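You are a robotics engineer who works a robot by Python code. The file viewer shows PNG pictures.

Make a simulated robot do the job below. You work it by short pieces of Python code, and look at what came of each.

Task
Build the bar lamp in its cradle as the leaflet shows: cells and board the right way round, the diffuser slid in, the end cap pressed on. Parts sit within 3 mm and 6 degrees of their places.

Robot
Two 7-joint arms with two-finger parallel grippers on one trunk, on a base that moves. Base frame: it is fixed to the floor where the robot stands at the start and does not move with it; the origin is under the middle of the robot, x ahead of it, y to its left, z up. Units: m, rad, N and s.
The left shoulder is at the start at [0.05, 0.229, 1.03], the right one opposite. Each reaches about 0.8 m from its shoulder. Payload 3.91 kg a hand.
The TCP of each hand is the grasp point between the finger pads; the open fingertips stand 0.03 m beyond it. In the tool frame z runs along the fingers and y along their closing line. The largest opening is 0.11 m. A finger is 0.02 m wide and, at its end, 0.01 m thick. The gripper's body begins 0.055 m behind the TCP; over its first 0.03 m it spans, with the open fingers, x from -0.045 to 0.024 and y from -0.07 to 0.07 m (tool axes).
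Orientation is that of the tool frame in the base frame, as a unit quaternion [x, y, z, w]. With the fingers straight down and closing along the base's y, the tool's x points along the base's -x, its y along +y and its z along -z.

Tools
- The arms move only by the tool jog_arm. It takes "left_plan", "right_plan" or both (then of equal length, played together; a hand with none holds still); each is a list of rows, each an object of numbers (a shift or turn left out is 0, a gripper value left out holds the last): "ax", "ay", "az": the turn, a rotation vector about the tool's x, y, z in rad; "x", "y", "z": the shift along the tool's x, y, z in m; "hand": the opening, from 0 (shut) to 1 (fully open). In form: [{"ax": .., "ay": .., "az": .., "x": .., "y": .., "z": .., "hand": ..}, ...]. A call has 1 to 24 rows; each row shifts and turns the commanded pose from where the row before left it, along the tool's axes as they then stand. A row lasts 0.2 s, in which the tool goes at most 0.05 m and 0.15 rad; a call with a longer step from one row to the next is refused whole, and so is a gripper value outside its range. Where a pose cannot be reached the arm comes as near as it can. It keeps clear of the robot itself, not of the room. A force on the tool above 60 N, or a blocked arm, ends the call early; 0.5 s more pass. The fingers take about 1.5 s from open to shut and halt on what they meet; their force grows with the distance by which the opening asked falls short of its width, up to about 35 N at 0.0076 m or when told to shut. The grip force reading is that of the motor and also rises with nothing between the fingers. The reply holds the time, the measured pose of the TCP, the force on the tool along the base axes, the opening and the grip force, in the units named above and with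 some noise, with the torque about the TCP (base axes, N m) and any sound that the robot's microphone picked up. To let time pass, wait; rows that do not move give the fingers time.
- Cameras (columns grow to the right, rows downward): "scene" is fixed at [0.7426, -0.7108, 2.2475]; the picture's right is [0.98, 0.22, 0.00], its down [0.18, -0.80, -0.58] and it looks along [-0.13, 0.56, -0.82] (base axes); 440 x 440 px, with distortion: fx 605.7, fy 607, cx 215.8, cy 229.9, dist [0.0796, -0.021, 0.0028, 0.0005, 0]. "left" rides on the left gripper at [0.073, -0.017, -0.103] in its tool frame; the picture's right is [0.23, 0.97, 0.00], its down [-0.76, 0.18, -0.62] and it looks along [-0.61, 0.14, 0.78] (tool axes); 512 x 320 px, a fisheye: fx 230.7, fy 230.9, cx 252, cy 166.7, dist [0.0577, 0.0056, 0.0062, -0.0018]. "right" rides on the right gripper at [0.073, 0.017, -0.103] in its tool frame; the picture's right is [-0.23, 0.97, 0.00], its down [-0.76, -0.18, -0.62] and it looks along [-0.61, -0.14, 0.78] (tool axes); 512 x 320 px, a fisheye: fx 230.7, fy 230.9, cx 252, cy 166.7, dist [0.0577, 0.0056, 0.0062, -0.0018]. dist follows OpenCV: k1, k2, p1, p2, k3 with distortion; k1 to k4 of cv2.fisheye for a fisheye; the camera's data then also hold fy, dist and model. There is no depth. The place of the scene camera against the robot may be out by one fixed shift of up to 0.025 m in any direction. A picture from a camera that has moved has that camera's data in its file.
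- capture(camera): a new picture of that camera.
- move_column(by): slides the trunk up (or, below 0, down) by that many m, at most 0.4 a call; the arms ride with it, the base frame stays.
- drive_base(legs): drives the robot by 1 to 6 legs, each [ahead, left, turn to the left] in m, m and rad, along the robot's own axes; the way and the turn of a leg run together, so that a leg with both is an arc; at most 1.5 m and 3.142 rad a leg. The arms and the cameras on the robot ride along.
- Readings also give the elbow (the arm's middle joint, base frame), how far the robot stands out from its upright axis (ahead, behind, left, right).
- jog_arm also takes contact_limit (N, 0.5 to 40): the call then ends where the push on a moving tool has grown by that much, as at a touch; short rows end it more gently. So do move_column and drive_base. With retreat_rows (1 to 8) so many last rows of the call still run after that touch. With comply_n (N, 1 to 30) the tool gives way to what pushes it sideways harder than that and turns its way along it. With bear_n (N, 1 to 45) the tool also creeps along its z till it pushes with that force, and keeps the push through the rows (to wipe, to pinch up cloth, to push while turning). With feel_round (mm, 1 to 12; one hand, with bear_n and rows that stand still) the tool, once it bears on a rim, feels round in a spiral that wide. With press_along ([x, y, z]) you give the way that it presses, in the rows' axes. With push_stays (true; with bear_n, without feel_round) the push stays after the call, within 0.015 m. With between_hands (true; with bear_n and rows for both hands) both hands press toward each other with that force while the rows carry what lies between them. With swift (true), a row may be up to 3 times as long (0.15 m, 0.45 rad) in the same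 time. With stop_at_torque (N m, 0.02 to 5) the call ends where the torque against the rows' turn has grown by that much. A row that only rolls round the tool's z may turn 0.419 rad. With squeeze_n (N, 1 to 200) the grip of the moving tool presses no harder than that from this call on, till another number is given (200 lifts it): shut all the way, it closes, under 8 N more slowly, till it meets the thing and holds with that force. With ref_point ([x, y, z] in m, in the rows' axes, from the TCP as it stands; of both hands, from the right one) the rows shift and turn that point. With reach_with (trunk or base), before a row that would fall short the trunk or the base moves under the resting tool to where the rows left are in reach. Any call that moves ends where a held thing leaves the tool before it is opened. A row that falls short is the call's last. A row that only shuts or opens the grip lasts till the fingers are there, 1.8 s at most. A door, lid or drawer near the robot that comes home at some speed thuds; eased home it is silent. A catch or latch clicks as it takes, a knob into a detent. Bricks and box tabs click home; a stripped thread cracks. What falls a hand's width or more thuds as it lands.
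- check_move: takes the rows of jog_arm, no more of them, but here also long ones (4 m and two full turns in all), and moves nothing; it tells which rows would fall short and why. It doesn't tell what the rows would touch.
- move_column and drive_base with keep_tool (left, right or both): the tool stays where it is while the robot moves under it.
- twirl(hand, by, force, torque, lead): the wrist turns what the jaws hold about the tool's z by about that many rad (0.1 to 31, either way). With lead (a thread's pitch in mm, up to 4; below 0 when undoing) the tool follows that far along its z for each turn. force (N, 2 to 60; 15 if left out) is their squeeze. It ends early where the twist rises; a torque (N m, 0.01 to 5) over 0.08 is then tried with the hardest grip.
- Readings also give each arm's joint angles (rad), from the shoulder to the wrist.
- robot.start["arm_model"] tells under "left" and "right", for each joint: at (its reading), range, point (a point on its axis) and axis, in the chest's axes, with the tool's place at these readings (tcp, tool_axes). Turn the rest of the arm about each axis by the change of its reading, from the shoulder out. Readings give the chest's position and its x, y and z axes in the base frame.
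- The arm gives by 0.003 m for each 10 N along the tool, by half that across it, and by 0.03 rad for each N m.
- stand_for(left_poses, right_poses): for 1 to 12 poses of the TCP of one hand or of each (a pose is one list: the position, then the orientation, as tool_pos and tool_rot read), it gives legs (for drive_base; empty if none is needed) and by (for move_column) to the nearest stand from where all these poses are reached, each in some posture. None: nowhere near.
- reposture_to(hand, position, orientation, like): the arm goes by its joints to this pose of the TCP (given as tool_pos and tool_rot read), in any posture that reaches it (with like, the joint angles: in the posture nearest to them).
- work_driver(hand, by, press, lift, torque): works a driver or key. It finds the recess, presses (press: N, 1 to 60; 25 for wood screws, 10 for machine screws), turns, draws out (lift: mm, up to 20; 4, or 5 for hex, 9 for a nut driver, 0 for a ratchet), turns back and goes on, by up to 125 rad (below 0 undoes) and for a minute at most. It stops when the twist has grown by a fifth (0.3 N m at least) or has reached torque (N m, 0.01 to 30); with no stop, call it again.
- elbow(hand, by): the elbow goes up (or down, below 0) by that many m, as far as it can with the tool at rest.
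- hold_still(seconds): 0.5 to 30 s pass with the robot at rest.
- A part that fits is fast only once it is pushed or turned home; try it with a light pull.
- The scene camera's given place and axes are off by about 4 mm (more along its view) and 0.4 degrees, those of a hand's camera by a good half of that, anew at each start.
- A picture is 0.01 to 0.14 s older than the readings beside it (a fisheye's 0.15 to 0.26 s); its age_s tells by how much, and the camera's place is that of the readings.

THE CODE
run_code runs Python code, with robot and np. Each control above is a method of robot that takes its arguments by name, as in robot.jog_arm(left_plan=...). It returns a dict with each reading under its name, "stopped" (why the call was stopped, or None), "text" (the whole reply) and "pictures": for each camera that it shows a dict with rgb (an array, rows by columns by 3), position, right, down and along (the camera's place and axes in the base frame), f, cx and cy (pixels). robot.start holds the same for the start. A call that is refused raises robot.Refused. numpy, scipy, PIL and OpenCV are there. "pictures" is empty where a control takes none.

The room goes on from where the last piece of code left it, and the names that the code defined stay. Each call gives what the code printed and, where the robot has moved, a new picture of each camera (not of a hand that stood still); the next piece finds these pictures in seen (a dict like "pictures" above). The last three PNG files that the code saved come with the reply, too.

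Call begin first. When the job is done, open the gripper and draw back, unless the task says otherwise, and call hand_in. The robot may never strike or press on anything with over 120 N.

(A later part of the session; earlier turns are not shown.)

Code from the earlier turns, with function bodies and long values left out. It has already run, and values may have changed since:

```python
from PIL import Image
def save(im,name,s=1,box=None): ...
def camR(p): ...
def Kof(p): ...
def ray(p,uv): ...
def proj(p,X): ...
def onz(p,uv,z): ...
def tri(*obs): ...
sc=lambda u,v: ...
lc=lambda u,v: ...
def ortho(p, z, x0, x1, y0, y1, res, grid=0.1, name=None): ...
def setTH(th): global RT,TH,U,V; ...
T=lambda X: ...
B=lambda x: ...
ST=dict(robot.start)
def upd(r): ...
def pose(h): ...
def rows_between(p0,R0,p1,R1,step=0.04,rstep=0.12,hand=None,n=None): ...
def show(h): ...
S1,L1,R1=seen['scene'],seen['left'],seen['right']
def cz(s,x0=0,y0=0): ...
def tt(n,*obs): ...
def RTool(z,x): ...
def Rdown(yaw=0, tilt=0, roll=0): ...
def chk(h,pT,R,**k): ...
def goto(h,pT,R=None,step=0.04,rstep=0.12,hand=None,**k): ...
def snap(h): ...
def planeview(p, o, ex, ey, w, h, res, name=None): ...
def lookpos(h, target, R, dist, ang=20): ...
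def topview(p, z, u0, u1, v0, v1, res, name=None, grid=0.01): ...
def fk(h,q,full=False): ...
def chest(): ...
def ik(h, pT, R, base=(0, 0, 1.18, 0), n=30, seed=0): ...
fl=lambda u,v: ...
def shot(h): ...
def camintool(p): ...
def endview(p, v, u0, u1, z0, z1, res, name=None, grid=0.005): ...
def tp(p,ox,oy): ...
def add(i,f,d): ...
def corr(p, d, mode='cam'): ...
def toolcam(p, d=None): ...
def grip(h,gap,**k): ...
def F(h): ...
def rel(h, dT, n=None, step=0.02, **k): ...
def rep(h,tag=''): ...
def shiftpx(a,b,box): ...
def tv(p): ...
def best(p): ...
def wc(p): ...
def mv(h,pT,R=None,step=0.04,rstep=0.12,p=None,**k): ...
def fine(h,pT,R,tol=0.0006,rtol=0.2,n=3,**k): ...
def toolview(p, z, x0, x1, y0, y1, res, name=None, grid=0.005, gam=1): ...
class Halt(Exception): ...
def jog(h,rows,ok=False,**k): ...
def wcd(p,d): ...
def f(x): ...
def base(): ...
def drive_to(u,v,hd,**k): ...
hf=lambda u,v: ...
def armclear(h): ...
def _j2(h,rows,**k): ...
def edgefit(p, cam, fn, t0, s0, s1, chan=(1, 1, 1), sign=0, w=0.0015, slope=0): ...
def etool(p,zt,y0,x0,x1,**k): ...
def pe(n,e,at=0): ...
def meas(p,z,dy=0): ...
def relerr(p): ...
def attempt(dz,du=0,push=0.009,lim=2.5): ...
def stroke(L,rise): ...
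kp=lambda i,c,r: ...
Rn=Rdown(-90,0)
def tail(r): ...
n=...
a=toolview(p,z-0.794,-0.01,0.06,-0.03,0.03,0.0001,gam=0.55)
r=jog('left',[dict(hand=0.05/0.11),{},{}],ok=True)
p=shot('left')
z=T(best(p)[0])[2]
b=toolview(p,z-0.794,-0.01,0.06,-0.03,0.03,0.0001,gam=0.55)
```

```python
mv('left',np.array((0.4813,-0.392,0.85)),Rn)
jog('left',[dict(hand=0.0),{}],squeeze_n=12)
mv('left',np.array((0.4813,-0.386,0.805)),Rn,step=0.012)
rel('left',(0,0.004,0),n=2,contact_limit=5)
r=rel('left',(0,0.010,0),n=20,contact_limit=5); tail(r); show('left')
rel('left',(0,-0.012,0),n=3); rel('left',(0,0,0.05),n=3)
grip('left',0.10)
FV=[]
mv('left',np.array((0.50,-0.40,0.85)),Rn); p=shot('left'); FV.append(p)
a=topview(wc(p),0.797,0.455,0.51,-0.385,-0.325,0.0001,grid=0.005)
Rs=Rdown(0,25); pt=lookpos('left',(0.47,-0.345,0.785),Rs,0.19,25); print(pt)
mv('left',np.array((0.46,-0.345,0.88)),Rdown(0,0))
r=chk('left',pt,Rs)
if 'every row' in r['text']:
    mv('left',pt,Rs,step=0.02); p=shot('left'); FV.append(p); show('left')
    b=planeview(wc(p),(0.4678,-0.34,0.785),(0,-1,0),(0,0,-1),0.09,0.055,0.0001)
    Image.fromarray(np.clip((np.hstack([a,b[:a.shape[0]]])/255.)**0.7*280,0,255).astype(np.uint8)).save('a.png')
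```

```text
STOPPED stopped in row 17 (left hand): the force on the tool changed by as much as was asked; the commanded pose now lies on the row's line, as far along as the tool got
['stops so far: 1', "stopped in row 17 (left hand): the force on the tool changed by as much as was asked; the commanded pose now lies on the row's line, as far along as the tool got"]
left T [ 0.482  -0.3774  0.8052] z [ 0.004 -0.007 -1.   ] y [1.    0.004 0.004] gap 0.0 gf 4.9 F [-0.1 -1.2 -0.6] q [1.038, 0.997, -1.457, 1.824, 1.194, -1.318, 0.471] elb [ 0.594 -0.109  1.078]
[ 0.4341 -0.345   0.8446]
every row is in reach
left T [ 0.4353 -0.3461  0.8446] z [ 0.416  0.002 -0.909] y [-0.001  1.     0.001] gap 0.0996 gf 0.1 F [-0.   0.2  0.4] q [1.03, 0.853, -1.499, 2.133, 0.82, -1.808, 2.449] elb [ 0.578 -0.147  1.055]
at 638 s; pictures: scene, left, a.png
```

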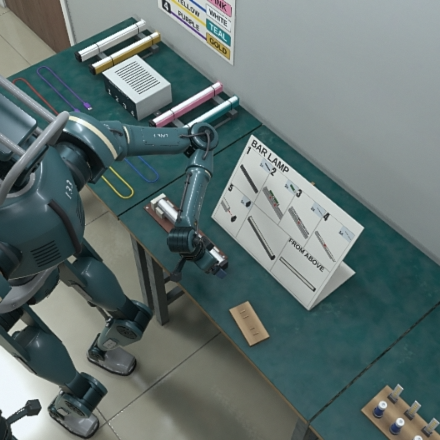

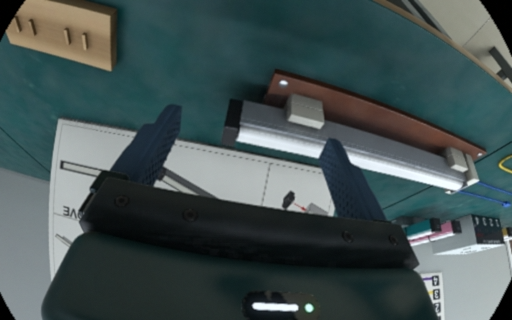

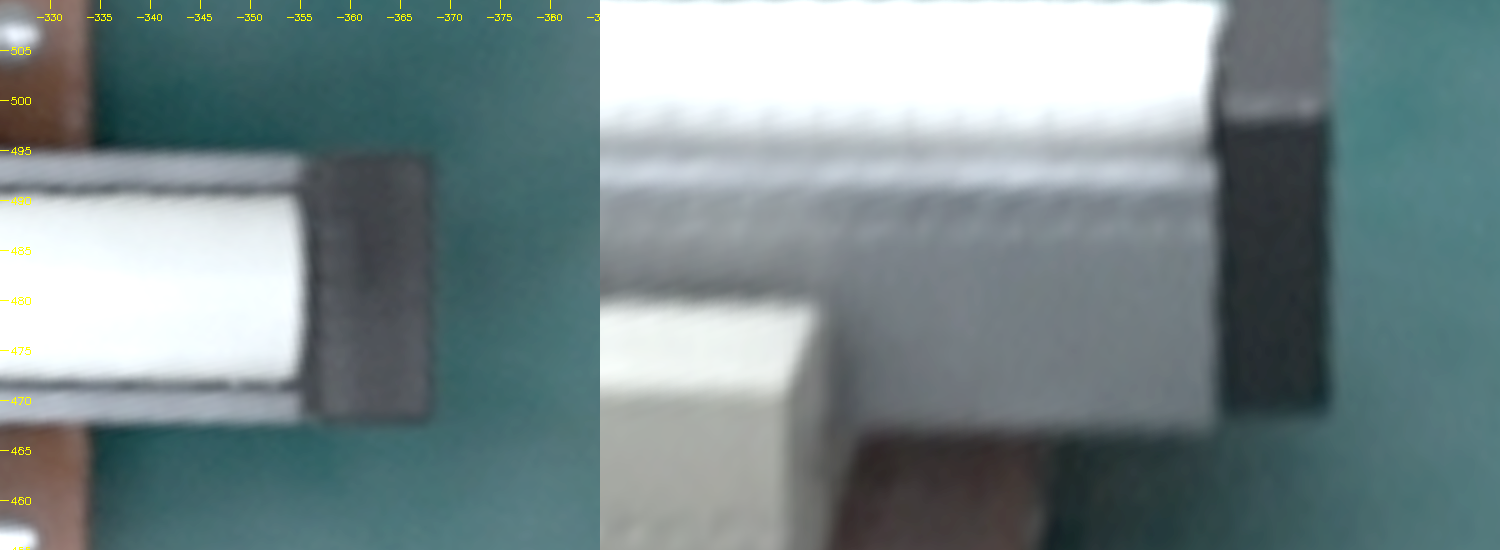

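```python
mv('left',np.array((0.48,-0.32,0.90)),Rdown(-10,0))
mv('left',np.array((0.54,-0.17,0.88)),Rdown(-20,0))
mv('left',np.array((0.545,-0.085,0.86)),Rdown(-15,0)); p=shot('left'); FV.append(p); show('left')
topview(wc(p),0.795,0.455,0.51,-0.15,-0.04,0.0001,'a.png')
mv('left',np.array((0.55,-0.12,1.0)),Rdown(-30,0))
u0,v0,h0=base(); drive_to(u0-0.16,v0,h0)
upd(robot.hold_still(seconds=2)); show('left'); show('right')
b=robot.capture(camera='scene')['pictures']['scene']['rgb']
save(np.hstack([S1['rgb'][0:380,0:380],b[0:380,0:380]]),'b.png',2)
```

```text
left T [ 0.5455 -0.0852  0.8616] z [ 0.  0. -1.] y [0.257 0.966 0.   ] gap 0.0996 gf 0.1 F [ 0.6 -0.5  0.4] q [0.871, 2.046, -1.632, 2.347, 1.272, -0.867, 1.319] elb [0.529 0.141 1.248]
None [ -0.089  -0.099 -67.295] [0.32, 0.295, 0.556, 0.592]
left T [ 0.3889 -0.1212  1.    ] z [ 0.001  0.001 -1.   ] y [0.504 0.864 0.002] gap 0.0996 gf 0.1 F [-0.2  0.5 -0.7] q [0.967, 2.192, -1.11, 2.407, 1.765, -1.292, 0.918] elb [0.332 0.165 1.27 ]
right T [-0.3787 -0.4995  0.973 ] z [ 0.002 -0.001 -1.   ] y [ 0.213 -0.977  0.001] gap 0.0576 gf 0.1 F [0.1 0.3 0.2] q [1.002, 1.899, -1.129, 2.306, -1.508, 1.375, -0.951] elb [-0.582 -0.289  1.221]
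at 649 s; pictures: scene, right, left, a.png, b.png
```

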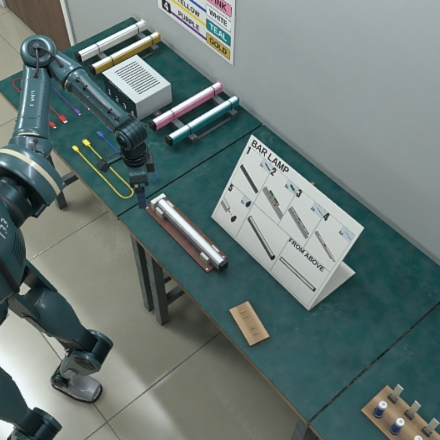

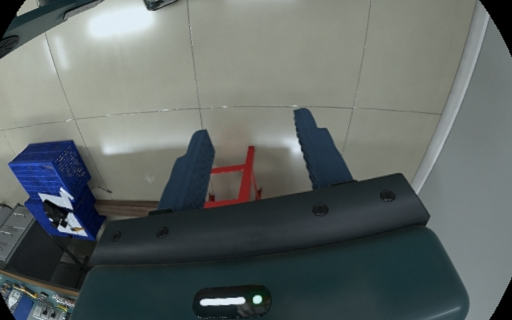

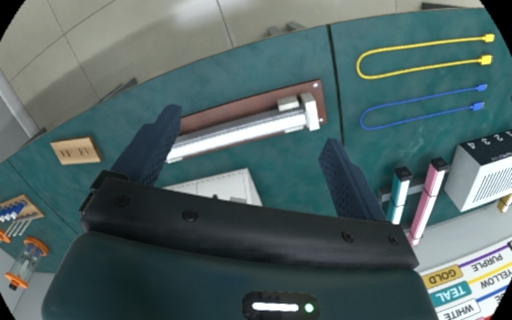

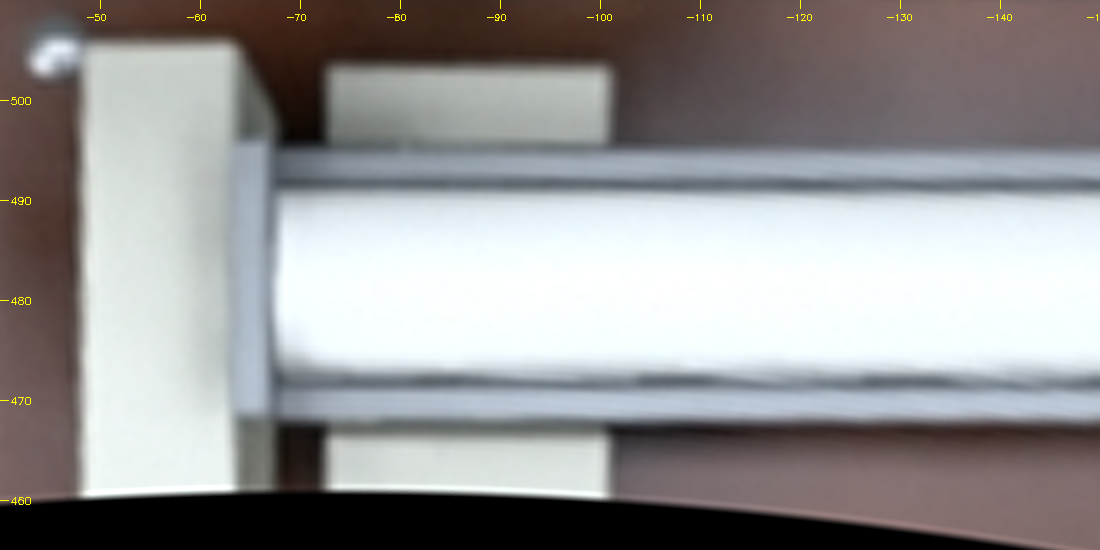

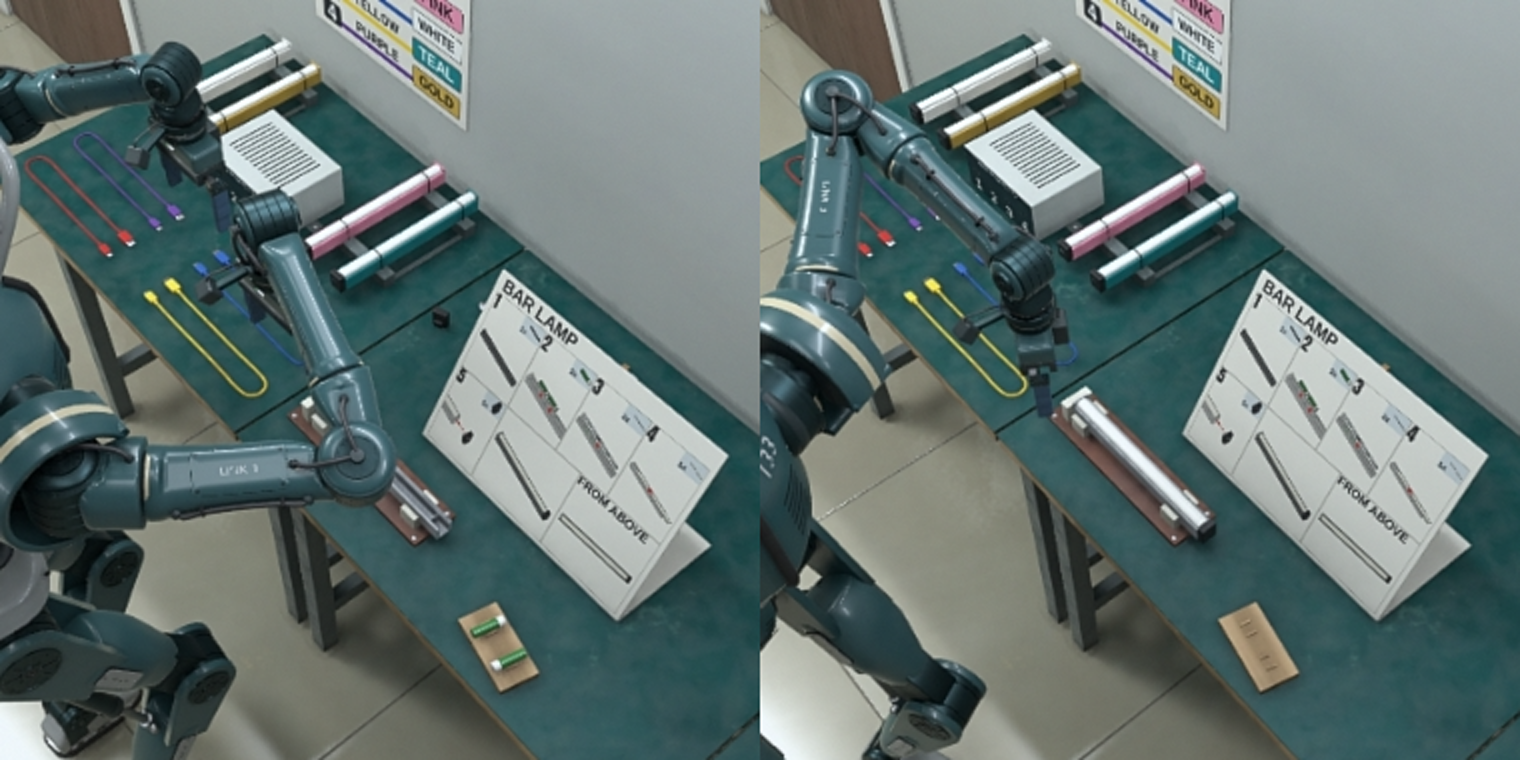

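Request:
hand_in()

```text
Handed in.
```

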